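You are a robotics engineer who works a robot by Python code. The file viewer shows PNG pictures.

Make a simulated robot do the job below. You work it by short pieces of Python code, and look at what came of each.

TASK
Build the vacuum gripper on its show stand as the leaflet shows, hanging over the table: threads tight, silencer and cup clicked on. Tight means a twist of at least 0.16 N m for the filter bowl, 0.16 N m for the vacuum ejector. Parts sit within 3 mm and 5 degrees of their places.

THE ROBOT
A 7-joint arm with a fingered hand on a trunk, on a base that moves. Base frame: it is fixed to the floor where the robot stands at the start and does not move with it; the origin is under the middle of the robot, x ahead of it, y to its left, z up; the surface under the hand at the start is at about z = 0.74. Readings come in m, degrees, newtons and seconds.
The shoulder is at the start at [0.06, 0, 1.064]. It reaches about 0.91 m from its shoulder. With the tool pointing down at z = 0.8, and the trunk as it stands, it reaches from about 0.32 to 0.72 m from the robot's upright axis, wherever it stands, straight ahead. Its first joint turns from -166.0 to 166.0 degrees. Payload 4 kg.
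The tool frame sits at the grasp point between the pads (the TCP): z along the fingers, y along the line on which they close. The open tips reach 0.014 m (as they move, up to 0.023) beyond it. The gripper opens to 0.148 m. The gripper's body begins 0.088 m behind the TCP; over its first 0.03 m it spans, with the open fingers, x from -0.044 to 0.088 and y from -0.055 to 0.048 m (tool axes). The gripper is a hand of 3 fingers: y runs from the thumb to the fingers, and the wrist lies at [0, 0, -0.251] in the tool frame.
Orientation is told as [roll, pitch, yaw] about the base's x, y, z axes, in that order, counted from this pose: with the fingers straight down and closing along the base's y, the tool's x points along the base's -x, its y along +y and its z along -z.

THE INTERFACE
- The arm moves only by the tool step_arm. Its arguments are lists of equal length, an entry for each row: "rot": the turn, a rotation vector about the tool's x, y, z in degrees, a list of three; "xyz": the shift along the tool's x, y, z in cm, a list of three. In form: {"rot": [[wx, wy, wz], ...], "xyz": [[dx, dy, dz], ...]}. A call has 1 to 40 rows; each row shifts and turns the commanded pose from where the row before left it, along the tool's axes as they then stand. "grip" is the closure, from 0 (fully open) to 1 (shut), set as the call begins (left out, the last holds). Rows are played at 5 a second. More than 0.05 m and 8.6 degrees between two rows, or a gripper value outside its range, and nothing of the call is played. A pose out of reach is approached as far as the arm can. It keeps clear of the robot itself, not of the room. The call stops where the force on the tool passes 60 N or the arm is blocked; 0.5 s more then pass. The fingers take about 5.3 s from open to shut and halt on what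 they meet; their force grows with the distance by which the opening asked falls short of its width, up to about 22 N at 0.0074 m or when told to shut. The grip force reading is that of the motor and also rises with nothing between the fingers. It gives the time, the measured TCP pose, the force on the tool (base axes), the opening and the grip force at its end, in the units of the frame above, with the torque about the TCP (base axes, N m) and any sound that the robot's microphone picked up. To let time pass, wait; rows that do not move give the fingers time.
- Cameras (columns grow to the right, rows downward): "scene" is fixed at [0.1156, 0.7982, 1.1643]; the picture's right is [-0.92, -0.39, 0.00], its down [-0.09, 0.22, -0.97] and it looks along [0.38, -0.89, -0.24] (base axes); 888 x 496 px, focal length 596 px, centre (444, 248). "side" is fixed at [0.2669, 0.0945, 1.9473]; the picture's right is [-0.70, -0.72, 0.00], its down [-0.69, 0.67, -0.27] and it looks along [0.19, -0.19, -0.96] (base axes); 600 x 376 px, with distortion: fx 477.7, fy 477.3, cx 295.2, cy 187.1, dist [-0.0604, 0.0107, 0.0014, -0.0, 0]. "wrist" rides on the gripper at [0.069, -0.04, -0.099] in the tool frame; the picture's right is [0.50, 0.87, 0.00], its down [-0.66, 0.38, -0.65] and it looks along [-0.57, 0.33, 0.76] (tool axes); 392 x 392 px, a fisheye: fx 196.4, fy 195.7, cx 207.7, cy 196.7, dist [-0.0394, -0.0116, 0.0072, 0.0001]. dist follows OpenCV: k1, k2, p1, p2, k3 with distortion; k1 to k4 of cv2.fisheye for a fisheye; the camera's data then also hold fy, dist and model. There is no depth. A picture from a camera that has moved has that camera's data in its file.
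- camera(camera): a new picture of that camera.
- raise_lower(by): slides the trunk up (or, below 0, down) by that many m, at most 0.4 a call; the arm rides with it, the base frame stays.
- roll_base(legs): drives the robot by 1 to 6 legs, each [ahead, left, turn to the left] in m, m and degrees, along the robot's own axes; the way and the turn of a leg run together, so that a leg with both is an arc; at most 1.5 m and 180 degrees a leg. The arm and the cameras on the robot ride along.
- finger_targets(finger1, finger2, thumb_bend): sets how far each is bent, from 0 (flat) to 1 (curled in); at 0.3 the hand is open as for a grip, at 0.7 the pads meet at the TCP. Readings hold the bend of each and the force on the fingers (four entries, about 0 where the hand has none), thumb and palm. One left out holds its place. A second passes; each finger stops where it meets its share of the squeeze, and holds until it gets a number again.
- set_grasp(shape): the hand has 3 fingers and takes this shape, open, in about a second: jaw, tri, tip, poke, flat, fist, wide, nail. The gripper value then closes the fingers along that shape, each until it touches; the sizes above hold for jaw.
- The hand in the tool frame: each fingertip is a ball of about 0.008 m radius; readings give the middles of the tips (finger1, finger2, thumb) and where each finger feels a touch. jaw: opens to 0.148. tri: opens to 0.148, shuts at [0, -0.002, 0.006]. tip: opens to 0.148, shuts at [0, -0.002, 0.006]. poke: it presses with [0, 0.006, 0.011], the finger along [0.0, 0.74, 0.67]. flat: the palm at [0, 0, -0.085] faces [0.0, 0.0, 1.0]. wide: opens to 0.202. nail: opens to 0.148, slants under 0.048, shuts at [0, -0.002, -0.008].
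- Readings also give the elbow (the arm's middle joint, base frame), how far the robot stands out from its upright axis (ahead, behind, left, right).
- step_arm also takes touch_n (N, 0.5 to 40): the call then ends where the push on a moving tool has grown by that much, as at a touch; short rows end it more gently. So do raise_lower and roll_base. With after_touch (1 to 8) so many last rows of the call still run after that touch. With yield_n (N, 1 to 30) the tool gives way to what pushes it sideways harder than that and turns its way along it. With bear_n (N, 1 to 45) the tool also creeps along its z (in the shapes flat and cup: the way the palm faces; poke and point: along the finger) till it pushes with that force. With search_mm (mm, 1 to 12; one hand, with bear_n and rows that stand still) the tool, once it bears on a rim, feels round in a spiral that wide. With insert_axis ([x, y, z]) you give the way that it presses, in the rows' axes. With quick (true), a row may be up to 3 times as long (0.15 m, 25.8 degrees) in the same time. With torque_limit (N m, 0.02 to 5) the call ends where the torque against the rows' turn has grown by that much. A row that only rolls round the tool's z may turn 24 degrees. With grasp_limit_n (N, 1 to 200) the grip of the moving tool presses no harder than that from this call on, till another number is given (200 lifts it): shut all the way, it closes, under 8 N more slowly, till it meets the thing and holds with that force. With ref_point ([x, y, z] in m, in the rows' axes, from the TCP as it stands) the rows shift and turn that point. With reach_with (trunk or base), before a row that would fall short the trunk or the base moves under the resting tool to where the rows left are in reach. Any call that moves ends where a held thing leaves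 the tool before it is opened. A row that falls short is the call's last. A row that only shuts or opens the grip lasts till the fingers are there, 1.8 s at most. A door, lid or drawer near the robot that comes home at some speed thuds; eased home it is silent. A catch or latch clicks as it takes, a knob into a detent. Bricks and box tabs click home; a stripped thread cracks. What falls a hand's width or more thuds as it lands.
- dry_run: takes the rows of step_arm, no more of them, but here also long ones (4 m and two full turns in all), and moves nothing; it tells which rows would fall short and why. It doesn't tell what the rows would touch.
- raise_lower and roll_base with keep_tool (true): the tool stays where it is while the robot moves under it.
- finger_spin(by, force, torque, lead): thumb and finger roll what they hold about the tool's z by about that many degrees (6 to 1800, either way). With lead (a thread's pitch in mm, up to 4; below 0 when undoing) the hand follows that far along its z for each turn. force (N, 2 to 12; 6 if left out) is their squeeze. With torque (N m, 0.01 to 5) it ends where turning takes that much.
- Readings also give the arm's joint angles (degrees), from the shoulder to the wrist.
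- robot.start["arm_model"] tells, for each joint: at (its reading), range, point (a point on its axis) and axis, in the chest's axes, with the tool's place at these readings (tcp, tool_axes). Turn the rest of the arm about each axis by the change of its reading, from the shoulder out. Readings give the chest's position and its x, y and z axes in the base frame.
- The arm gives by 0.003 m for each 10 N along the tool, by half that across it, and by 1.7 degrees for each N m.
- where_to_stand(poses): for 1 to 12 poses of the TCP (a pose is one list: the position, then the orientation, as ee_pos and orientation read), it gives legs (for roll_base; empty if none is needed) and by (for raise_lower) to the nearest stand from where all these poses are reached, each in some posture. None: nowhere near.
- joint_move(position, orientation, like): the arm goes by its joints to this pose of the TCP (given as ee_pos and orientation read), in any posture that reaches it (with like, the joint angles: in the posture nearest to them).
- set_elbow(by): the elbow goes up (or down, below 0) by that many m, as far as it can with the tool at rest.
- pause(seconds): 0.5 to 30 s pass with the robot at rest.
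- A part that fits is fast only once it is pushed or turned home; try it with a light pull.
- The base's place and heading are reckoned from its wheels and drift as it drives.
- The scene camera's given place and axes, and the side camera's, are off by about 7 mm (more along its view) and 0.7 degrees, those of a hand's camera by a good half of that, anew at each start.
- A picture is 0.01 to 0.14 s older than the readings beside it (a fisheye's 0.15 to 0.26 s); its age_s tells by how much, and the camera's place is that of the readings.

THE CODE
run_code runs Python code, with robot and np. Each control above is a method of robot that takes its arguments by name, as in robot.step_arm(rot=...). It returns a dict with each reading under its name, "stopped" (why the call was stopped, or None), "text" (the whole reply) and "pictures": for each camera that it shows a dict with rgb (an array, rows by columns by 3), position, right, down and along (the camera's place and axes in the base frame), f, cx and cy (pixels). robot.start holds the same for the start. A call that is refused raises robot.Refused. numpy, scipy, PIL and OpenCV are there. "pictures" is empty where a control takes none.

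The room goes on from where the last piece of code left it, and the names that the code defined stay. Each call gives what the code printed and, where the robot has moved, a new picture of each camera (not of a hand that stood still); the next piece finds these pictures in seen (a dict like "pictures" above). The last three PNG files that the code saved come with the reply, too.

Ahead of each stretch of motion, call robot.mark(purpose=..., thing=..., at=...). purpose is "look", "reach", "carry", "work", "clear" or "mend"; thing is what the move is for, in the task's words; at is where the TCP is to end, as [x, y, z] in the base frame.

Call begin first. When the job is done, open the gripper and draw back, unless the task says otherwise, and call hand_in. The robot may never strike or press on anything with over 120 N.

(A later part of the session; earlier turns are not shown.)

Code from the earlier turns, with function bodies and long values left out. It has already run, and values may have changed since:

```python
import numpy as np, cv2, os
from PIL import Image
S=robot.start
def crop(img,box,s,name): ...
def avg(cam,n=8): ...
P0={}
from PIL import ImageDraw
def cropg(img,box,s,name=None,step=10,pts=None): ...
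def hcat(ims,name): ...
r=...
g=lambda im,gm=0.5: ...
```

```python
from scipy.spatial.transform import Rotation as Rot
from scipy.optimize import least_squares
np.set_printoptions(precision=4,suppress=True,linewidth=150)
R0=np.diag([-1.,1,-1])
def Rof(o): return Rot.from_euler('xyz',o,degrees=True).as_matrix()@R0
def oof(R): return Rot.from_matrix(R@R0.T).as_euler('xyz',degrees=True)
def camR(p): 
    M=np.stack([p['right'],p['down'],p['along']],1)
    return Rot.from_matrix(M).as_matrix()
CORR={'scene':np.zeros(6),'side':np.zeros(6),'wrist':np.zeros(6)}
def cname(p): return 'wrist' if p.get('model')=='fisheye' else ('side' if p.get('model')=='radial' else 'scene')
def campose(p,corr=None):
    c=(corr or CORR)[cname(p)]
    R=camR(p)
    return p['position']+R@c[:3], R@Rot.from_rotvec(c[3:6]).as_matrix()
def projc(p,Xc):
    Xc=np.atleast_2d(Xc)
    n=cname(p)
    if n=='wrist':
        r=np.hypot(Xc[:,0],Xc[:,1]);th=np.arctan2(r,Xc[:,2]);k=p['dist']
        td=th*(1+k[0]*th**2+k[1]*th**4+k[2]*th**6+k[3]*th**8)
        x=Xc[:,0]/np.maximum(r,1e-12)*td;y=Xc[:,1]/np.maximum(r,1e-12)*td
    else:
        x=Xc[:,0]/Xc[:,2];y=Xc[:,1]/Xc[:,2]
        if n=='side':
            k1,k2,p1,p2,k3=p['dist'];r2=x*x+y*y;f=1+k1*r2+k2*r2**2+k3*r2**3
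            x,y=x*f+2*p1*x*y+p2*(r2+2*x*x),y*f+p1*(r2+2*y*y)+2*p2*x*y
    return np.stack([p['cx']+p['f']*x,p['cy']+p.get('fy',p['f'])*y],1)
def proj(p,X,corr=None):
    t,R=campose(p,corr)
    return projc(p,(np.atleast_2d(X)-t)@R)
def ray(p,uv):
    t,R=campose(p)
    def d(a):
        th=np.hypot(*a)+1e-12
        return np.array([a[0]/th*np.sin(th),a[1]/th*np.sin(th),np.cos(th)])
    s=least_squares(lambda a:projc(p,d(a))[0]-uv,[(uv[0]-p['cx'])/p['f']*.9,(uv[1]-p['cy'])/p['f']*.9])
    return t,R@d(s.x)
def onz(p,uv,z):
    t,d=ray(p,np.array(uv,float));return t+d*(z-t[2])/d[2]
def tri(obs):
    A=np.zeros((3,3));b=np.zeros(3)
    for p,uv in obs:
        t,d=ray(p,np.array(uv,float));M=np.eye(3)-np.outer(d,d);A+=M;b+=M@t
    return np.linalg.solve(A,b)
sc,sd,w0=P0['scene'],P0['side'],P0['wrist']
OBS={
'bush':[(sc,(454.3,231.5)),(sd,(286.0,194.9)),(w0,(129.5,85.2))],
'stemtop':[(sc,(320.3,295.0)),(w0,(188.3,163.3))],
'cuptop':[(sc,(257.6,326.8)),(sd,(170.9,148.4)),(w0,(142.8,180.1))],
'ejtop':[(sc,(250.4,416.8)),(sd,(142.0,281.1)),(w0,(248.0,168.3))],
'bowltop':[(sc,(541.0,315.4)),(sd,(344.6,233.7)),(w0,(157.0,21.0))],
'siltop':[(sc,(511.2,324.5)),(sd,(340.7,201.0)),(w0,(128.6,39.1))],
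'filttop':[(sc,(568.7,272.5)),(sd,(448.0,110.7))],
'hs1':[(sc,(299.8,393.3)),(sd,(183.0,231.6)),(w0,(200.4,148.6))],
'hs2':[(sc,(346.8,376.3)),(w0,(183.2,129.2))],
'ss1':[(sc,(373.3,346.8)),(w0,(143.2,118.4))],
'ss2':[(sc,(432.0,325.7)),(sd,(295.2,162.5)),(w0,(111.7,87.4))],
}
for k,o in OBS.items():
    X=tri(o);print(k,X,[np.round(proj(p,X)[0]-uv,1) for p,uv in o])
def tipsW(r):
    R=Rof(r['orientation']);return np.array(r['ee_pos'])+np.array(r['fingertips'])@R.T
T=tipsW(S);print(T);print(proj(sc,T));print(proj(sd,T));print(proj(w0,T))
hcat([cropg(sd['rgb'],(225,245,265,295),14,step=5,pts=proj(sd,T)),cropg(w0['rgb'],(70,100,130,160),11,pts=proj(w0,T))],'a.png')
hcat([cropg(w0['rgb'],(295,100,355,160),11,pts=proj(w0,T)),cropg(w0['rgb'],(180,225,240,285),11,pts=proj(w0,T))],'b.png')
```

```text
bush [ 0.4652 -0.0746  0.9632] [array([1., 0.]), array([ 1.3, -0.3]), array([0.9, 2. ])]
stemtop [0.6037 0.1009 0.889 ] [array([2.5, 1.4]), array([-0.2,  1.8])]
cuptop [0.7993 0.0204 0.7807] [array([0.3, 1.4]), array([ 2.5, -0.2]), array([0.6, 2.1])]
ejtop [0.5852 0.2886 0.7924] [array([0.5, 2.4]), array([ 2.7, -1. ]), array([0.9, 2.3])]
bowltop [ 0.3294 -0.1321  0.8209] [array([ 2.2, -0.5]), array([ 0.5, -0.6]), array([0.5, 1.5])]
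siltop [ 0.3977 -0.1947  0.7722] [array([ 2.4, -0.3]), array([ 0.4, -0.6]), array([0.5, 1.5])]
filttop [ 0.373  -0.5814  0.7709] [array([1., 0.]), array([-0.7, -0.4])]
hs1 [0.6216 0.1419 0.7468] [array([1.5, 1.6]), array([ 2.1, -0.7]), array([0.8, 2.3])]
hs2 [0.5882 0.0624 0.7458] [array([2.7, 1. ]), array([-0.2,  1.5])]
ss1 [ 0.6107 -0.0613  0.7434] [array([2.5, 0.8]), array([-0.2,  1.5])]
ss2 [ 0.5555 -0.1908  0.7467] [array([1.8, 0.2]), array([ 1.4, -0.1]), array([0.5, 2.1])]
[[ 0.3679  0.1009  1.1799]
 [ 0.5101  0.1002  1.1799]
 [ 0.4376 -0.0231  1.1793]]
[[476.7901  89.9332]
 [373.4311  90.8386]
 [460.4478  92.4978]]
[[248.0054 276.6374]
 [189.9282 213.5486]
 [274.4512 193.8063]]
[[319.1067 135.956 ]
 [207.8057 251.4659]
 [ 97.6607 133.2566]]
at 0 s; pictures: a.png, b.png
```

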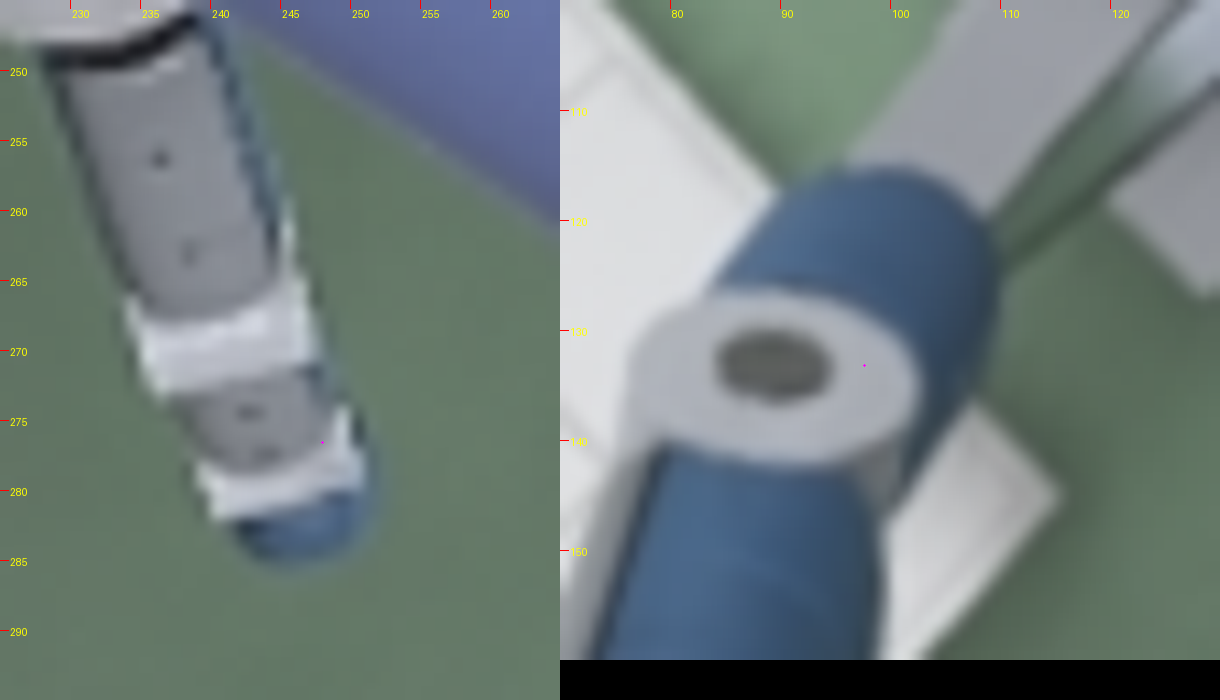

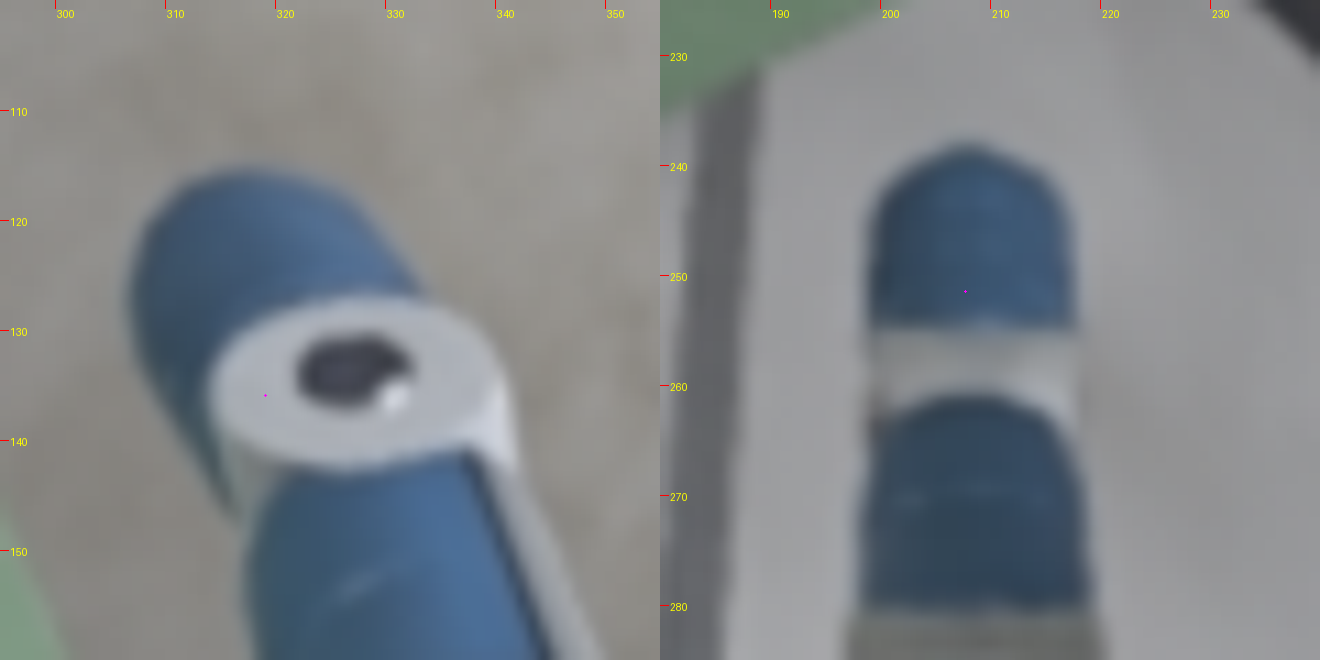

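```python
hcat([cropg(sc['rgb'],(0,345,40,385),10),cropg(sd['rgb'],(20,105,60,145),10),cropg(w0['rgb'],(147,222,187,262),10)],'a.png')
hcat([cropg(sd['rgb'],(85,346,125,376),10),cropg(w0['rgb'],(285,150,325,190),10),cropg(sd['rgb'],(208,115,248,155),10)],'b.png')
hcat([cropg(sd['rgb'],(353,72,393,112),10),cropg(w0['rgb'],(28,50,68,90),10),cropg(sd['rgb'],(175,15,215,55),10),cropg(sc['rgb'],(270,165,310,205),10)],'c.png')
```

```text
at 0 s; pictures: a.png, b.png, c.png
```

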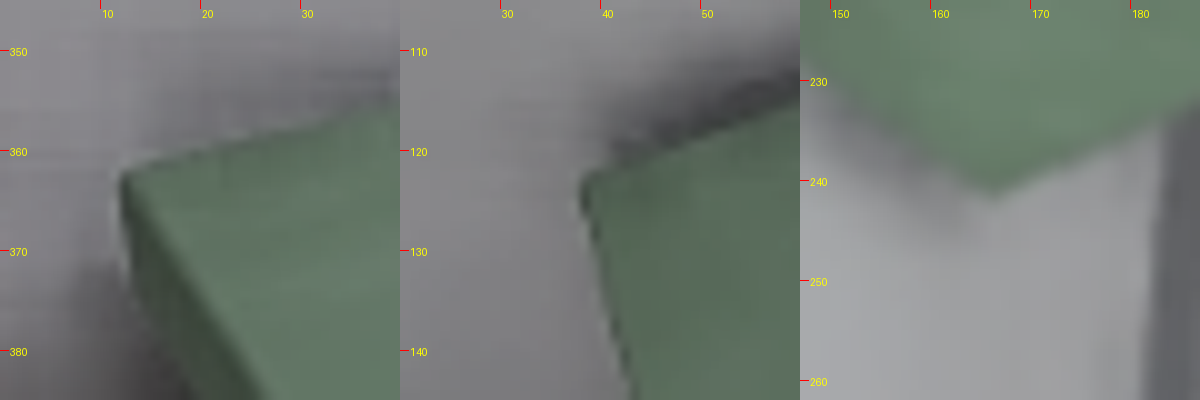

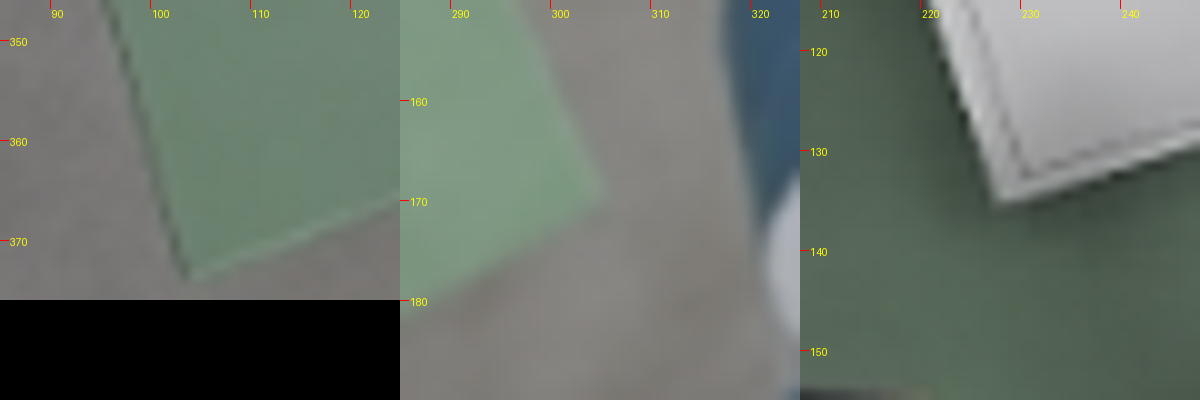

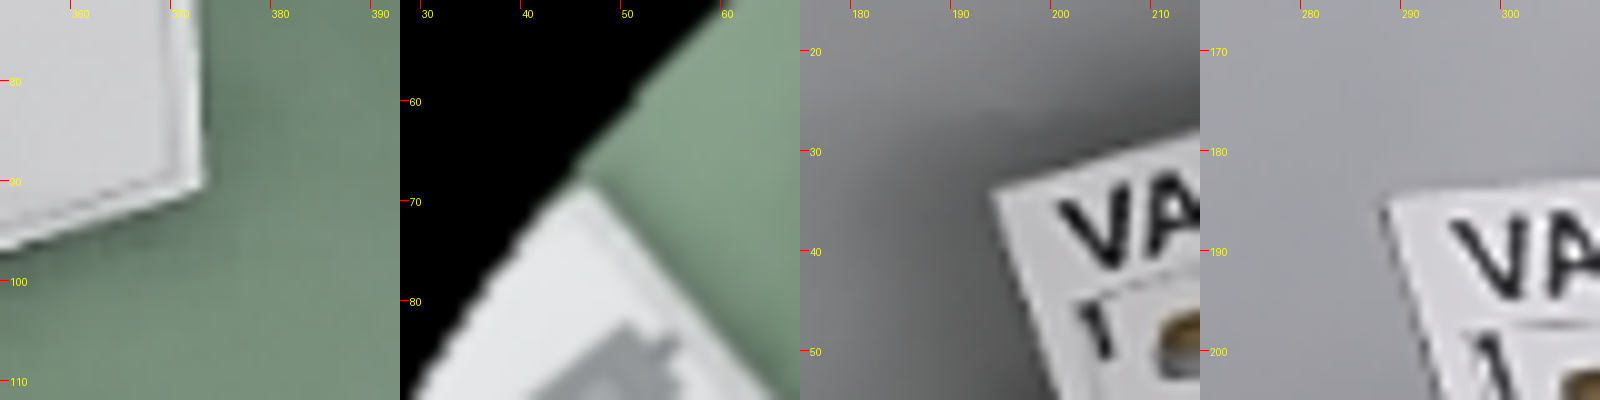

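```python
OBS['tc1']=[(sc,(12.6,362.0)),(sd,(38.2,122.4)),(w0,(166.4,242.2))]
OBS['tc2']=[(sd,(103.8,374.0)),(w0,(306.0,170.2))]
OBS['lf1']=[(sc,(331.2,326.2)),(sd,(227.6,135.6)),(w0,(115.6,145.1))]
OBS['lf2']=[(sc,(483.0,284.2)),(sd,(373.6,90.6)),(w0,(46.3,68.0))]
OBS['lf3']=[(sc,(288.8,184.7)),(sd,(193.8,34.2))]
KNOWN=[(sc,T[0],(477.6,92.0),1.5),(sc,T[1],(375.0,92.0),1.5),(sc,T[2],(459.8,93.8),1.5),(sd,T[0],(246.3,280.0),1.5)]
EXTRA=[]
def bundle(verbose=True):
    keys=list(OBS); X0=np.array([tri(OBS[k]) for k in keys])
    def unpack(x): return {'scene':x[0:6],'side':x[6:12],'wrist':x[12:18]},dict(zip(keys,x[18:].reshape(-1,3)))
    def res(x):
        c,X=unpack(x);o=[]
        for k in keys:
            for p,uv in OBS[k]: o+=list((proj(p,X[k],c)[0]-uv)/0.4)
        for p,Y,uv,s in KNOWN: o+=list((proj(p,Y,c)[0]-uv)/s)
        for n,f in (('scene',1),('side',1),('wrist',.55)):
            o+=list(c[n][:3]/(np.array([.004,.004,.007])*f))+list(c[n][3:]/(np.radians(.45)*f))
        o.append((X['tc1'][2]-X['tc2'][2])/.0005)
        for a in ('hs2','ss1','ss2'): o.append((X['hs1'][2]-X[a][2])/.0005)
        o.append((X['lf1'][2]-X['lf2'][2])/.0005)
        o.append((X['tc1'][2]-.74)/.004)
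        for f in EXTRA: o+=list(np.atleast_1d(f(c,X)))
        return np.array(o)
    s=least_squares(res,np.r_[CORR['scene'],CORR['side'],CORR['wrist'],X0.ravel()],x_scale=.001,loss='soft_l1',f_scale=2)
    c,X=unpack(s.x);CORR.update(c)
    sdv=np.sqrt(np.diag(np.linalg.inv(s.jac.T@s.jac)))[18:].reshape(-1,3)
    if verbose:
        for n in c: print(n,c[n][:3]*1000,np.degrees(c[n][3:]))
        for k,e in zip(keys,sdv): print(k,X[k],np.round(e*1000,1),[tuple(np.round(proj(p,X[k])[0]-uv,1).tolist()) for p,uv in OBS[k]])
    return X
X=bundle()
def circ(c,r,z,n=40):
    a=np.linspace(0,2*np.pi,n,endpoint=False)
    return np.c_[c[0]+r*np.cos(a),c[1]+r*np.sin(a),np.full(n,z)]
def zat(p,c,v,r=0):
    # height at which the point r toward the camera from axis c projects on row v
    t,_=campose(p);d=t[:2]-c[:2];d=d/np.linalg.norm(d)*r
    return least_squares(lambda z:proj(p,[c[0]+d[0],c[1]+d[1],z[0]])[0,1]-v,[.8]).x[0]
def rat(p,c,z,w):
    q=proj(p,circ(c,.01,z,200));return .01*w/(q[:,0].max()-q[:,0].min())
c=X['stemtop'];print('collar r',rat(sc,c,.87,20.1),'stem r',rat(sc,c,.84,10.3),'spig r',rat(sc,c,.88,6.4),'holder r',rat(sc,c,.81,26.5))
print('collar top',zat(sc,c,304.6),'collar bottom',zat(sc,c,314.8,.013),'holder top',zat(sc,c,348),'holder base',zat(sc,c,390,.018))
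c=X['bush'];print('bush r',rat(sc,c,.96,24.6),'ring r',rat(sc,c,.94,35),'bush bottom',zat(sc,c,244,.02),'ring bottom',zat(sc,c,256.2,.028))
c=X['bowltop'];print('bowl r',rat(sc,c,.8,30.5),rat(sc,c,.78,29),rat(sc,c,.75,31.3),rat(sc,c,.75,24.3),'stud',rat(sc,c,.81,6.8),'cap top',zat(sc,c,322.5),'cap bot',zat(sc,c,331.5,.025),'ring top',zat(sc,c,351.5),'bot',zat(sc,c,365.7,.025))
c=X['ejtop'];print('ej r',rat(sc,c,.76,29.4),'nip',rat(sc,c,.79,8.3),'top',zat(sc,c,424.5),'bot',zat(sc,c,461.3,.018))
c=X['siltop'];print('sil r',rat(sc,c,.76,12.1),'bot',zat(sc,c,342.8,.011))
c=X['filttop'];print('filt r',rat(sc,c,.77,10.7),'bot',zat(sc,c,288,.012))
c=X['cuptop'];print('cup r',rat(sc,c,.77,12.5),rat(sc,c,.76,19.8),rat(sc,c,.75,20.5),rat(sc,c,.74,23.2),'neckbot',zat(sc,c,337.8,.01),'b1',zat(sc,c,337.5),'b2',zat(sc,c,342),'bot',zat(sc,c,352.2,.019))
```

```text
scene [-0.8796  1.6556 -8.1663] [ 0.0991  0.0983 -0.2306]
side [ 2.8406 -1.239  10.7217] [ 0.0988 -0.0121  0.1389]
wrist [-0.3308  3.2461  1.6412] [-0.3865 -0.0334 -0.0422]
bush [ 0.4672 -0.0762  0.9632] [1.6 2.2 1.7] [(-0.3, -0.0), (-0.1, 0.0), (-0.1, -0.5)]
stemtop [0.6074 0.1025 0.8894] [2.2 2.2 2. ] [(0.2, 0.1), (-0.0, 0.5)]
cuptop [0.8024 0.0189 0.78  ] [3.3 2.7 2.7] [(-0.0, 0.0), (0.1, 0.0), (0.0, 0.2)]
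ejtop [0.5891 0.2871 0.7901] [2.3 2.5 2.5] [(-0.0, 0.0), (0.1, 0.0), (0.0, 0.1)]
bowltop [ 0.3312 -0.1341  0.8189] [1.8 2.6 2.6] [(-0.2, 0.0), (-0.1, 0.1), (-0.1, -0.3)]
siltop [ 0.4    -0.1968  0.7702] [2.  3.1 2.9] [(0.1, 0.0), (-0.3, -0.2), (0.0, -0.2)]
filttop [ 0.3716 -0.581   0.7729] [2.7 5.6 3.5] [(0.1, 0.0), (-0.1, -0.0)]
hs1 [0.6255 0.1403 0.7446] [2.5 2.3 2.7] [(0.2, 0.1), (-0.1, -0.1), (-0.0, 0.3)]
hs2 [0.592  0.0637 0.7447] [2.4 2.4 2.7] [(0.0, 0.1), (-0.1, 0.1)]
ss1 [ 0.6133 -0.059   0.7443] [2.5 2.8 2.8] [(0.1, -0.3), (0.3, 0.2)]
ss2 [ 0.5584 -0.1928  0.7447] [2.4 3.2 2.8] [(0.1, 0.2), (0.1, -0.1), (0.1, 0.2)]
tc1 [1.1407 0.2322 0.7407] [5.4 3.2 3.2] [(0.0, -0.1), (-0.2, 0.0), (0.0, -0.5)]
tc2 [0.498  0.5034 0.7408] [2.5 3.4 3.2] [(-0.0, 0.2), (-0.5, -0.1)]
lf1 [ 0.7398 -0.1162  0.7438] [3.2 3.1 3.1] [(-0.1, -0.3), (0.1, 0.1), (0.1, -0.1)]
lf2 [ 0.5582 -0.4951  0.7439] [2.9 5.  3.1] [(0.3, 0.3), (-0.0, -0.2), (0.1, 0.4)]
lf3 [ 0.8727 -0.1817  1.005 ] [3.6 3.3 2.2] [(-0.5, -0.1), (0.6, 0.1)]
collar r 0.014652213083088832 stem r 0.0075700475272432125 spig r 0.00465260225082484 holder r 0.019635080329626218
collar top 0.8746867500139275 collar bottom 0.8632936508640172 holder top 0.805574410801066 holder base 0.7452060059603889
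bush r 0.020071470389131374 ring r 0.028694727981004677 bush bottom 0.9468829823311432 ring bottom 0.9287246530906424
bowl r 0.025552258591174066 0.024411520241225514 0.02653507365082219 0.02060071213146899 stud 0.005683305264099403 cap top 0.8062245590231715 cap bot 0.7997007648057557 ring top 0.7534988839790202 bot 0.7385359159796422
ej r 0.01740771806434329 nip 0.0048636874413234095 top 0.7796733864219852 bot 0.7397076833422732
sil r 0.01112418382171676 bot 0.738641001853072
filt r 0.012613402638030102 bot 0.737639069459086
cup r 0.010617980570156752 0.01685908494926383 0.017496739329799758 0.019848297700842635 neckbot 0.7630903789144441 b1 0.7597860798826619 b2 0.7512207635124667 bot 0.7395465265190109
at 0 s; pictures: none, as the robot has not moved
```

```python
from scipy.interpolate import PchipInterpolator
from scipy.spatial.transform import Slerp
ST={'r':S}
LOG=[]
def pose(): 
    r=ST['r'];return np.array(r['ee_pos'],float),Rof(r['orientation'])
def show(r,full=False):
    if full: print(r['text']);return
    skip=('elbow','trunk travel','robot x','stands out','chest','shape')
    print(' | '.join(l for l in r['text'].split('\n') if not l.startswith(skip)))
def upd(r,quiet=False):
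    ST['r']=r;LOG.append({k:v for k,v in r.items() if k!='pictures'})
    if not quiet: show(r)
    return r
def rows_from(poses,start=None):
    p,R=start or pose();xyz=[];rot=[]
    for q,Q in poses:
        xyz.append((R.T@(q-p)*100).tolist());rot.append(np.degrees(Rot.from_matrix(R.T@Q).as_rotvec()).tolist());p,R=q,Q
    return rot,xyz
def path(wps,R1=None,v=.035,w=7.,blend=.03,nmin=2,start=None,rspan=(0,1)):
    p,R=start or pose();R1=R if R1 is None else R1
    P=[p]+[np.array(x,float) for x in wps]
    pts=[P[0]]
    for i in range(1,len(P)-1):
        a,b,c=P[i-1],P[i],P[i+1];la,lc=np.linalg.norm(a-b),np.linalg.norm(c-b)
        A=b+(a-b)/la*min(blend,la/2);C=b+(c-b)/lc*min(blend,lc/2)
        for t in np.linspace(0,1,12): pts.append((1-t)**2*A+2*t*(1-t)*b+t*t*C)
    pts.append(P[-1]);pts=np.array(pts)
    s=np.r_[0,np.cumsum(np.linalg.norm(np.diff(pts,axis=0),axis=1)+1e-12)]
    rv=Rot.from_matrix(R1@R.T).as_rotvec();ang=np.degrees(np.linalg.norm(rv))
    n=int(max(nmin,np.ceil(s[-1]/v*1.34),np.ceil(ang/w*1.34/(rspan[1]-rspan[0]))))
    tt=(np.arange(n)+.5)/n;vel=np.minimum(1,np.minimum(tt,1-tt)/.25);u=np.cumsum(vel)/vel.sum()
    return [(np.array([np.interp(k*s[-1],s,pts[:,j]) for j in range(3)]),Rot.from_rotvec(rv*np.clip((k-rspan[0])/(rspan[1]-rspan[0]),0,1)).as_matrix()@R) for k in u]
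def go(wps,R1=None,v=.035,w=7.,blend=.03,nmin=2,still=0,rspan=(0,1),quiet=False,**kw):
    rot,xyz=rows_from(path(wps,R1,v,w,blend,nmin,rspan=rspan))
    rot+=[[0,0,0]]*still;xyz+=[[0,0,0]]*still
    assert len(rot)<=40,len(rot)
    return upd(robot.step_arm(rot=rot,xyz=xyz,**kw),quiet)
def hold(n=1,quiet=False,**kw): return upd(robot.step_arm(rot=[[0,0,0]]*n,xyz=[[0,0,0]]*n,**kw),quiet)
def Ry(y): return Rof([0,0,y])
tgt=[.6074,.1025,.925]
rot,xyz=rows_from(path([[.6074,.1025,.98],tgt],Ry(0),blend=.05))
print(robot.dry_run(rot=rot,xyz=xyz)['text'])
robot.mark(purpose='reach',thing='stem in its holder',at=[.6074,.1025,.882])
r=go([[.6074,.1025,.98],tgt],Ry(0),blend=.05,grip=.55,still=1)
```

```text
every row is in reach
fingertips at the last pose, as now bent (base frame): [[0.537, 0.143, 0.919], [0.679, 0.143, 0.919], [0.608, 0.02, 0.919]]
t: 3.1 | ee_pos: [0.6087, 0.1033, 0.9242] | orientation: [0.0, -0.1, -0.1] | ft_force: [0.1, 0.5, 0.5] | ft_torque: [0.01, -0.02, -0.02] | gripper_width: 0.0666 | finger_force: 0.0 | bend: [0.52, 0.52, 0.52] | finger forces: [0.0, 0.0, 0.0, 0.0, 0.0, 0.0] | fingertips: [[0.0354, 0.0215, 0.0066], [-0.0351, 0.0218, 0.0054], [0.0002, -0.0413, 0.0067]] | joint angles: [6.9, 45.3, 29.7, 74.8, -22.7, 65.8, -65.3] | joints allow a turn about the tool's z of: [280.0, -120.0]
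at 3 s; pictures: scene, wrist, side
```

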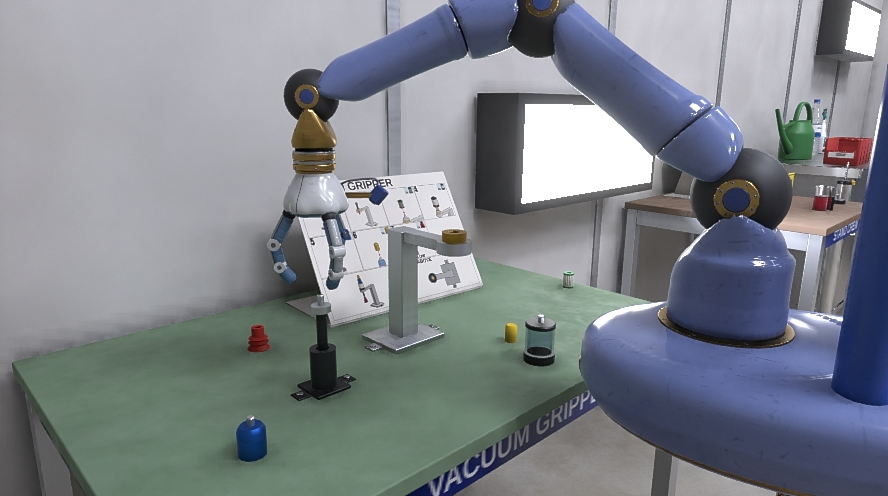

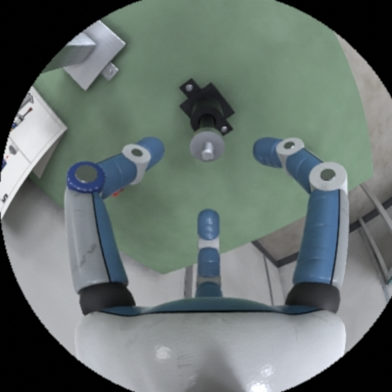

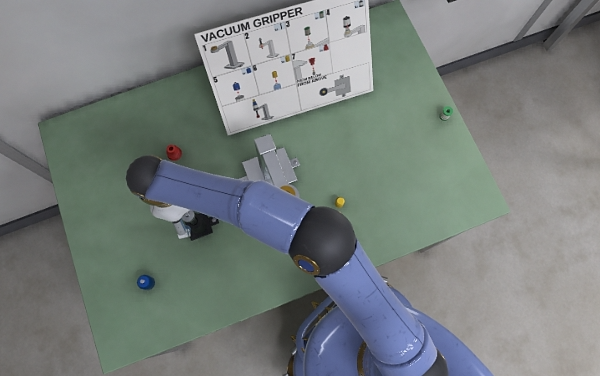

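```python
w1,_=avg('wrist',10);s1,_=avg('scene',10);r1=ST['r']
pts=np.array([X[k] for k in X])
cropg(g(w1['rgb'],.6),(165,65,255,175),11,'a.png',step=5,pts=proj(w1,np.r_[pts,circ(X['stemtop'],.0147,.8747)]))
cropg(s1['rgb'],(255,165,400,330),7,'b.png',pts=proj(s1,tipsW(r1)))
hcat([cropg(w1['rgb'],(50,50,130,140),8,pts=proj(w1,pts)),cropg(w1['rgb'],(143,253,183,293),8,pts=proj(w1,pts)),cropg(w1['rgb'],(352,155,392,195),8,pts=proj(w1,pts))],'c.png')
print(w1['position'],r1['ee_pos'],r1['chest position'])
```

```text
[0.5394 0.0636 1.0266] [0.6087, 0.1033, 0.9242] [0.0005, -0.0003, 1.0646]
at 3 s; pictures: a.png, b.png, c.png
```

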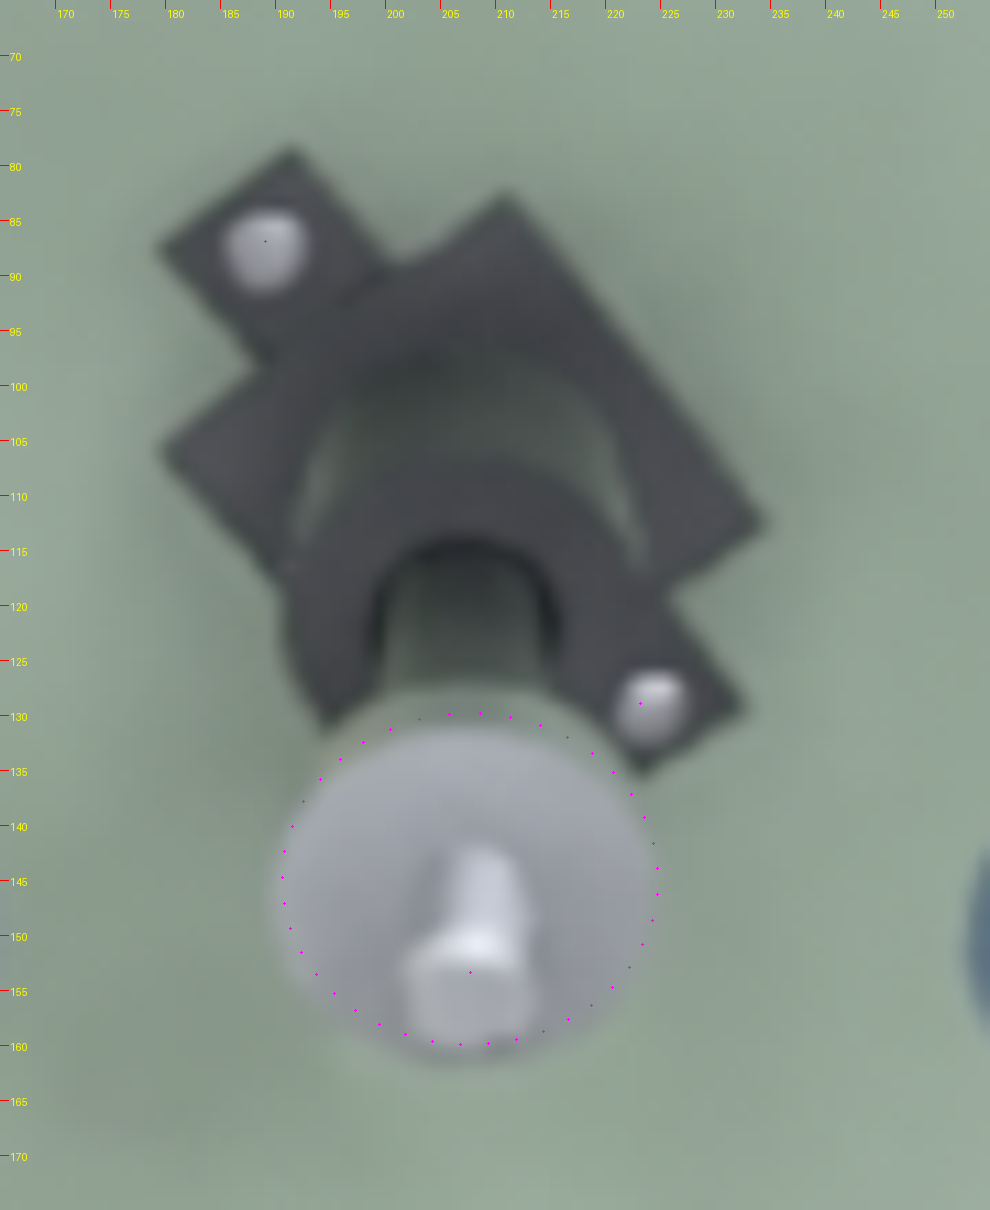

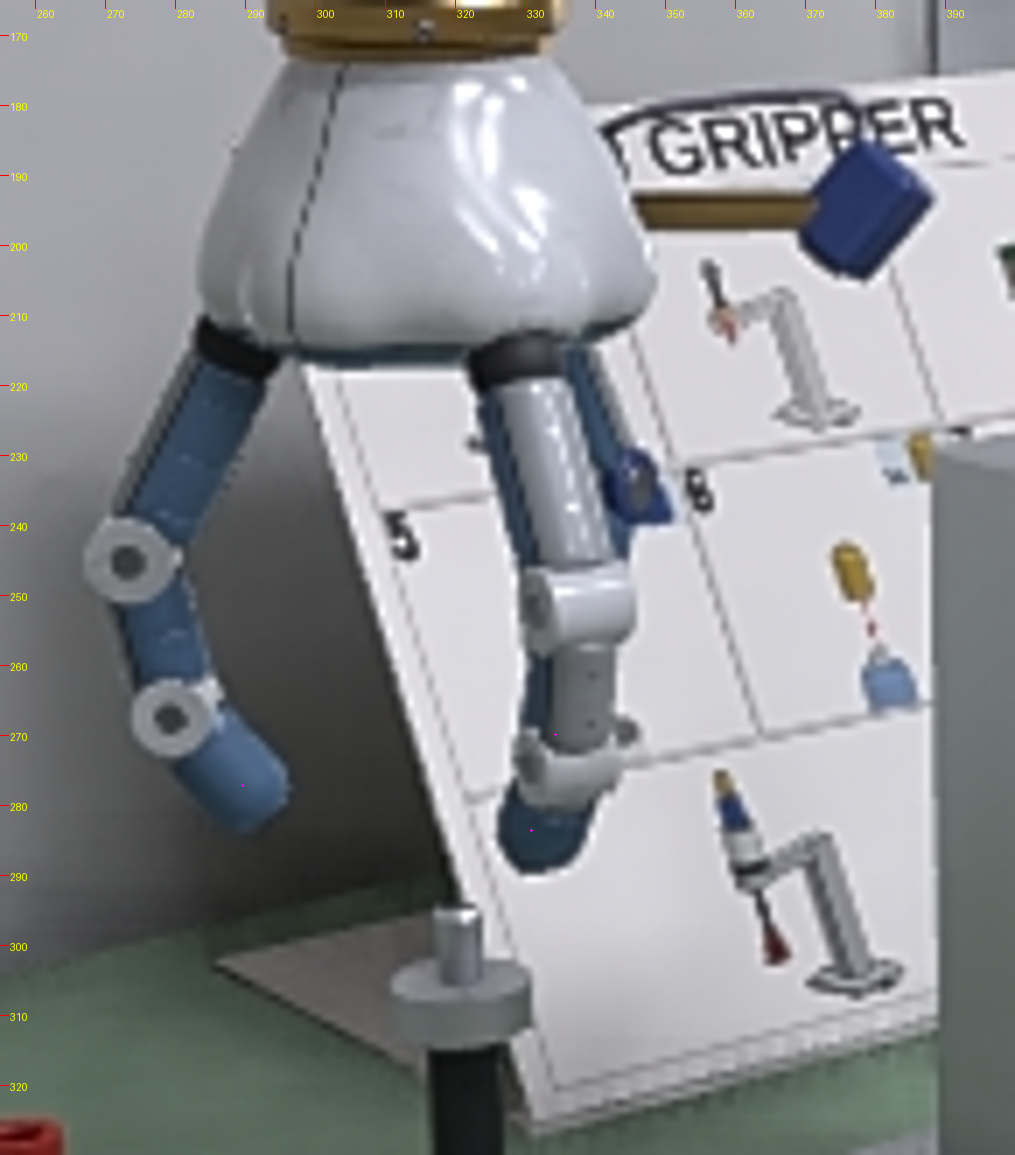

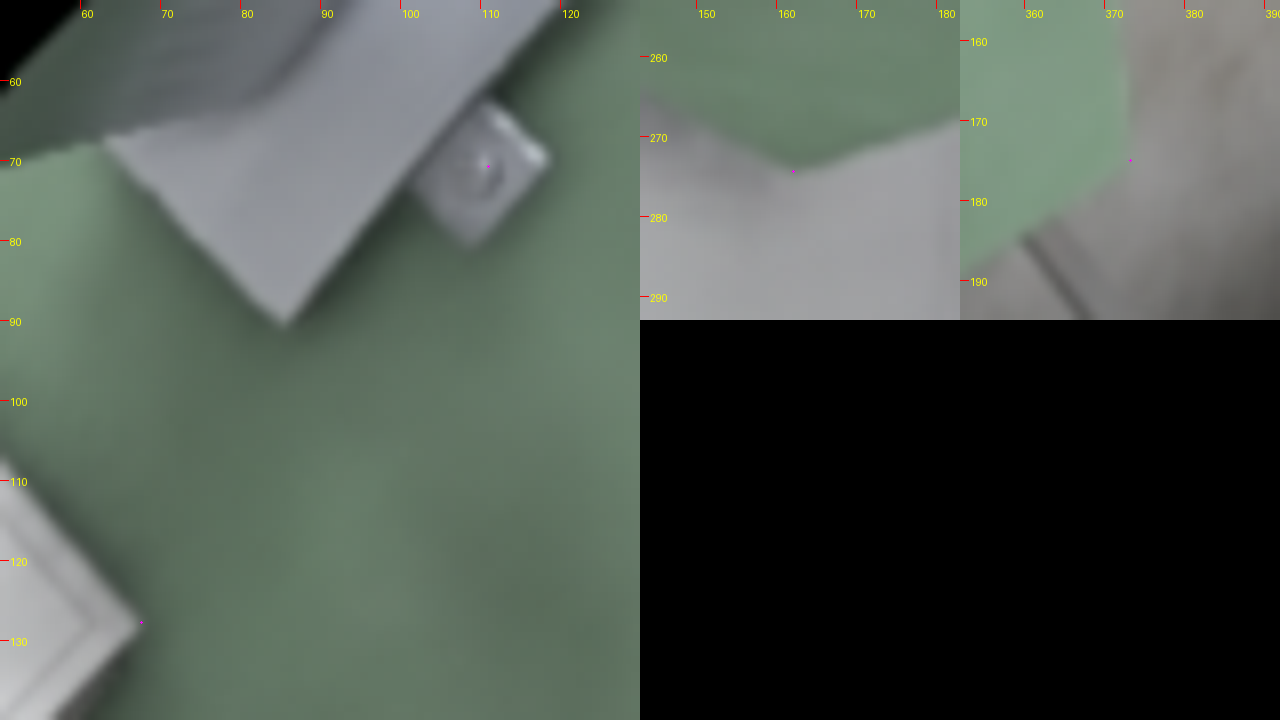

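```python
AM=S['arm_model']
def fk(q,chest=None,full=False):
    R=np.eye(3);t=np.zeros(3);pts=[]
    for i in range(7):
        a=np.array(AM['axis'][i]);a=a/np.linalg.norm(a);p=np.array(AM['point'][i])
        pts.append(R@p+t)
        Ri=Rot.from_rotvec(a*np.radians(q[i]-AM['at'][i])).as_matrix()
        t=R@(p-Ri@p)+t;R=R@Ri
    c=np.array(ST['r']['chest position']) if chest is None else np.array(chest)
    out=(R@np.array(AM['tcp'])+t+c,R@np.array(AM['tool_axes']).T)
    return out+(np.array(pts)+c,) if full else out
for rr,w in ((S,w0),(r1,w1)):
    p,R=fk(rr['joint angles'],rr['chest position']);print(p,oof(R),rr['ee_pos'],Rof(rr['orientation']).T@(w['position']-rr['ee_pos']))
print(seen['wrist']['position'],[robot.camera(camera='wrist')['pictures']['wrist']['position'] for i in range(3)])
print(r1['pictures'].keys(), r1['pictures'].get('wrist',{}).get('position'))
print(r1['text'])
```

```text
[0.4398 0.0576 1.1871] [-0.0281 -0.0687 -0.1438] [0.4387, 0.0592, 1.1856] [ 0.0689 -0.0404 -0.0999]
[0.6081 0.1024 0.926 ] [-0.0101  0.0977  0.0255] [0.6087, 0.1033, 0.9242] [ 0.0691 -0.0398 -0.1025]
[0.5394 0.0636 1.0266] [array([0.5394, 0.0636, 1.0266]), array([0.5394, 0.0636, 1.0266]), array([0.5394, 0.0636, 1.0266])]
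dict_keys([]) None
t: 3.1
ee_pos: [0.6087, 0.1033, 0.9242]
orientation: [0.0, -0.1, -0.1]
ft_force: [0.1, 0.5, 0.5]
ft_torque: [0.01, -0.02, -0.02]
gripper_width: 0.0666
finger_force: 0.0
shape: jaw
bend: [0.52, 0.52, 0.52]
finger forces: [0.0, 0.0, 0.0, 0.0, 0.0, 0.0]
fingertips: [[0.0354, 0.0215, 0.0066], [-0.0351, 0.0218, 0.0054], [0.0002, -0.0413, 0.0067]]
joint angles: [6.9, 45.3, 29.7, 74.8, -22.7, 65.8, -65.3]
elbow: [0.3221, -0.0121, 1.2773]
joints allow a turn about the tool's z of: [280.0, -120.0]
trunk travel left (down, up): [-0.499, 0.091]
robot x, y, heading: [0.0004, 0.0002, 0.1]
stands out: [0.678, 0.285, 0.32, 0.261]
chest position: [0.0005, -0.0003, 1.0646]
chest axes: [[1.0, 0.0, -0.0001], [0.0, 1.0, -0.0001], [0.0001, 0.0001, 1.0]]
at 3 s; pictures: none, as the robot has not moved
```

```python
OBS['hs1'].append((w1,(224.2,129.2)));OBS['hs2'].append((w1,(189.1,87.6)))
OBS['ss1'].append((w1,(110.2,71.2)));OBS['lf1'].append((w1,(67.8,128.0)))
OBS['tc1'].append((w1,(162.3,274.9)));OBS['tc2'].append((w1,(373.2,175.3)))
OBS['stemtop'].append((w1,(207.7,155.3)))
OBS['collar']=[(sc,(320.8,304.8)),(w0,(188.0,161.1)),(w1,(207.4,146.3))]
T1=tipsW(r1)
KNOWN+=[(sc,T1[0],(332.3,283.4),1.2),(sc,T1[1],(289.9,277.3),1.2)]
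X=bundle()
c=X['collar'];print('collar bottom',zat(sc,c,314.8,.013))
```

```text
scene [-0.9675  1.5544 -8.7496] [ 0.0836  0.0656 -0.1989]
side [ 3.5279 -1.2585 11.7761] [ 0.0618 -0.1019  0.1381]
wrist [-0.4136  2.4935  2.1974] [-0.4976  0.0453 -0.0215]
bush [ 0.4674 -0.0752  0.9632] [1.3 1.8 1.2] [(-0.2, -0.0), (-0.1, 0.0), (-0.1, -0.4)]
stemtop [0.6082 0.1032 0.8896] [1.3 1.5 1.2] [(0.0, 0.0), (-0.2, 0.8), (0.1, -0.2)]
cuptop [0.8024 0.0202 0.7803] [2.  1.9 1.7] [(0.0, 0.1), (0.1, -0.0), (0.1, 0.2)]
ejtop [0.5892 0.2881 0.7904] [1.5 1.7 1.5] [(0.0, 0.0), (0.1, -0.0), (0.1, 0.2)]
bowltop [ 0.3316 -0.1329  0.8189] [1.5 2.1 1.5] [(-0.2, 0.0), (-0.0, 0.0), (-0.1, -0.4)]
siltop [ 0.4004 -0.1953  0.7703] [1.6 2.4 1.7] [(0.1, 0.0), (-0.3, -0.3), (0.0, -0.3)]
filttop [ 0.372  -0.5788  0.773 ] [2.4 4.  2.4] [(0.0, 0.0), (-0.0, -0.0)]
hs1 [0.6253 0.1418 0.7448] [1.4 1.6 1.4] [(0.3, 0.3), (-0.1, 0.0), (0.2, 0.3), (-0.3, 0.1)]
hs2 [0.5926 0.0645 0.7448] [1.3 1.7 1.4] [(-0.0, 0.0), (-0.2, 0.2), (0.1, -0.1)]
ss1 [ 0.6141 -0.0587  0.7445] [1.5 2.  1.5] [(0.1, -0.6), (-0.1, 0.3), (0.3, -0.0)]
ss2 [ 0.5585 -0.1912  0.7449] [1.7 2.3 1.5] [(0.1, 0.2), (0.1, -0.1), (0.1, 0.3)]
tc1 [1.1407 0.2336 0.7413] [2.9 2.1 1.9] [(-0.0, -0.1), (-0.3, -0.0), (0.0, -0.5), (-0.0, -0.3)]
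tc2 [0.4982 0.5042 0.7413] [1.7 2.3 1.9] [(-0.0, 0.1), (-0.5, -0.1), (0.2, 0.1)]
lf1 [ 0.7397 -0.1146  0.744 ] [2.  2.2 1.9] [(-0.1, -0.2), (0.1, 0.1), (0.2, -0.1), (-0.1, 0.1)]
lf2 [ 0.5584 -0.4928  0.7441] [2.4 3.4 2. ] [(0.3, 0.3), (-0.0, -0.1), (0.0, 0.4)]
lf3 [ 0.8725 -0.1803  1.0052] [2.3 2.3 1.7] [(-0.4, -0.1), (0.5, 0.1)]
collar [0.6083 0.1028 0.8742] [1.3 1.5 1.2] [(0.1, -0.0), (0.4, -0.3), (-0.1, 0.1)]
collar bottom 0.863124256118119
at 3 s; pictures: none, as the robot has not moved
```

```python
robot.mark(purpose='reach',thing='stem in its holder',at=[.6083,.1030,.8762])
r=go([[.6083,.1030,.8762]],Ry(0),v=.02,grip=.7)
r=hold(1,grip=1.0,grasp_limit_n=14)
print(r['text'])
```

```text
t: 4.4 | ee_pos: [0.6061, 0.1007, 0.8781] | orientation: [0.0, -0.1, -0.1] | ft_force: [0.9, 0.0, 0.1] | ft_torque: [-0.01, 0.01, 0.01] | gripper_width: 0.0431 | finger_force: 0.1 | bend: [0.6, 0.59, 0.58] | finger forces: [0.0, 0.1, 0.1, 0.0, 0.0, 0.0] | fingertips: [[0.0239, 0.0137, 0.0053], [-0.0245, 0.0141, 0.0053], [0.0007, -0.0288, 0.0062]] | joint angles: [6.5, 48.5, 28.2, 77.6, -24.1, 59.8, -64.2] | joints allow a turn about the tool's z of: [280.0, -120.0]
t: 6.1 | ee_pos: [0.6062, 0.1008, 0.8781] | orientation: [0.0, -0.1, -0.1] | ft_force: [-0.6, -0.7, -0.5] | mean force: [-0.14, -0.08, 0.38] | ft_torque: [-0.02, -0.02, -0.03] | gripper_width: 0.0262 | finger_force: 13.4 | bend: [0.63, 0.64, 0.63] | finger forces: [12.7, 12.1, 0.0, 0.1, 12.3, 0.1] | fingertips: [[0.0177, 0.0108, 0.0058], [-0.0175, 0.0089, 0.0058], [0.0, -0.02, 0.0054]] | touch: [[0.014, 0.0069, 0.0045], [-0.0123, 0.0069, 0.0058], [0.0009, -0.015, 0.0048]] | joint angles: [6.5, 48.5, 28.2, 77.6, -24.1, 59.8, -64.2] | joints allow a turn about the tool's z of: [280.0, -120.0]
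t: 6.1
ee_pos: [0.6062, 0.1008, 0.8781]
orientation: [0.0, -0.1, -0.1]
ft_force: [-0.6, -0.7, -0.5]
mean force: [-0.14, -0.08, 0.38]
ft_torque: [-0.02, -0.02, -0.03]
gripper_width: 0.0262
finger_force: 13.4
shape: jaw
bend: [0.63, 0.64, 0.63]
finger forces: [12.7, 12.1, 0.0, 0.1, 12.3, 0.1]
fingertips: [[0.0177, 0.0108, 0.0058], [-0.0175, 0.0089, 0.0058], [0.0, -0.02, 0.0054]]
touch: [[0.014, 0.0069, 0.0045], [-0.0123, 0.0069, 0.0058], [0.0009, -0.015, 0.0048]]
joint angles: [6.5, 48.5, 28.2, 77.6, -24.1, 59.8, -64.2]
elbow: [0.3356, -0.0159, 1.2638]
joints allow a turn about the tool's z of: [280.0, -120.0]
trunk travel left (down, up): [-0.499, 0.091]
robot x, y, heading: [0.0004, 0.0002, 0.1]
stands out: [0.665, 0.285, 0.32, 0.261]
chest position: [0.0006, -0.0003, 1.0646]
chest axes: [[1.0, 0.0, -0.0002], [0.0, 1.0, -0.0001], [0.0002, 0.0001, 1.0]]
at 6 s; pictures: scene, wrist, side
```

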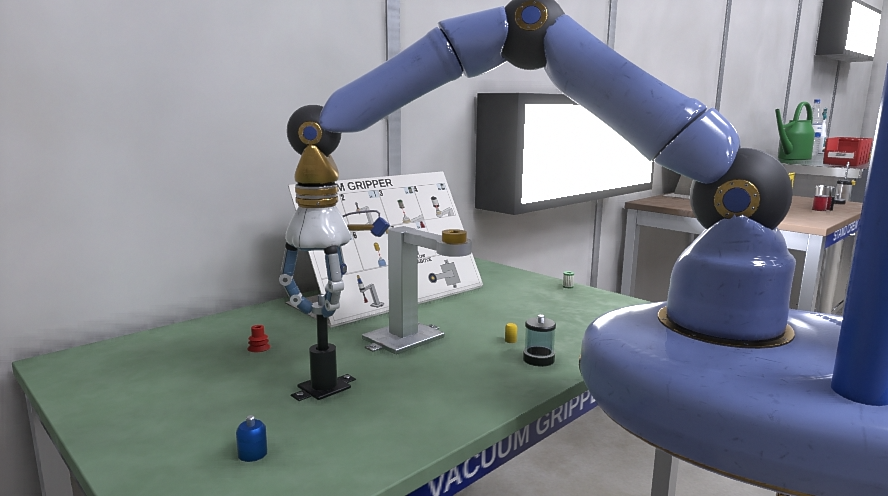

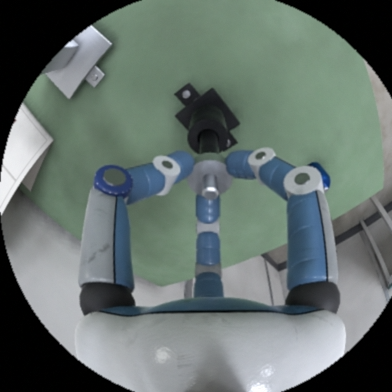

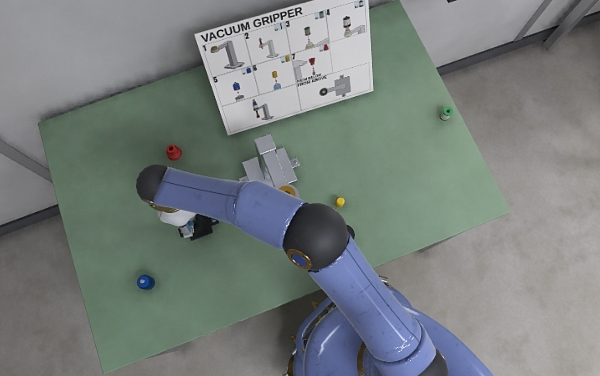

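```python
w2,_=avg('wrist',10);s2,_=avg('scene',10);r2=ST['r']
p,R=fk(r2['joint angles']);print(p,oof(R),Rof(r2['orientation']).T@(w2['position']-r2['ee_pos']),w2['position'])
pts=np.array([X[k] for k in X])
cropg(g(w2['rgb'],.6),(155,75,265,215),9,'a.png',step=5,pts=proj(w2,np.r_[pts,circ(X['collar'],.015,.8742)]))
cropg(s2['rgb'],(270,235,360,360),9,'b.png',pts=proj(s2,tipsW(r2)))
cropg(w2['rgb'],(30,20,130,160),8,'c.png',pts=proj(w2,pts))
```

```text
[0.6077 0.1014 0.8794] [ 0.0716 -0.0133 -0.0723] [ 0.0675 -0.0385 -0.1003] [0.5385 0.0624 0.9783]
at 6 s; pictures: a.png, b.png, c.png
```

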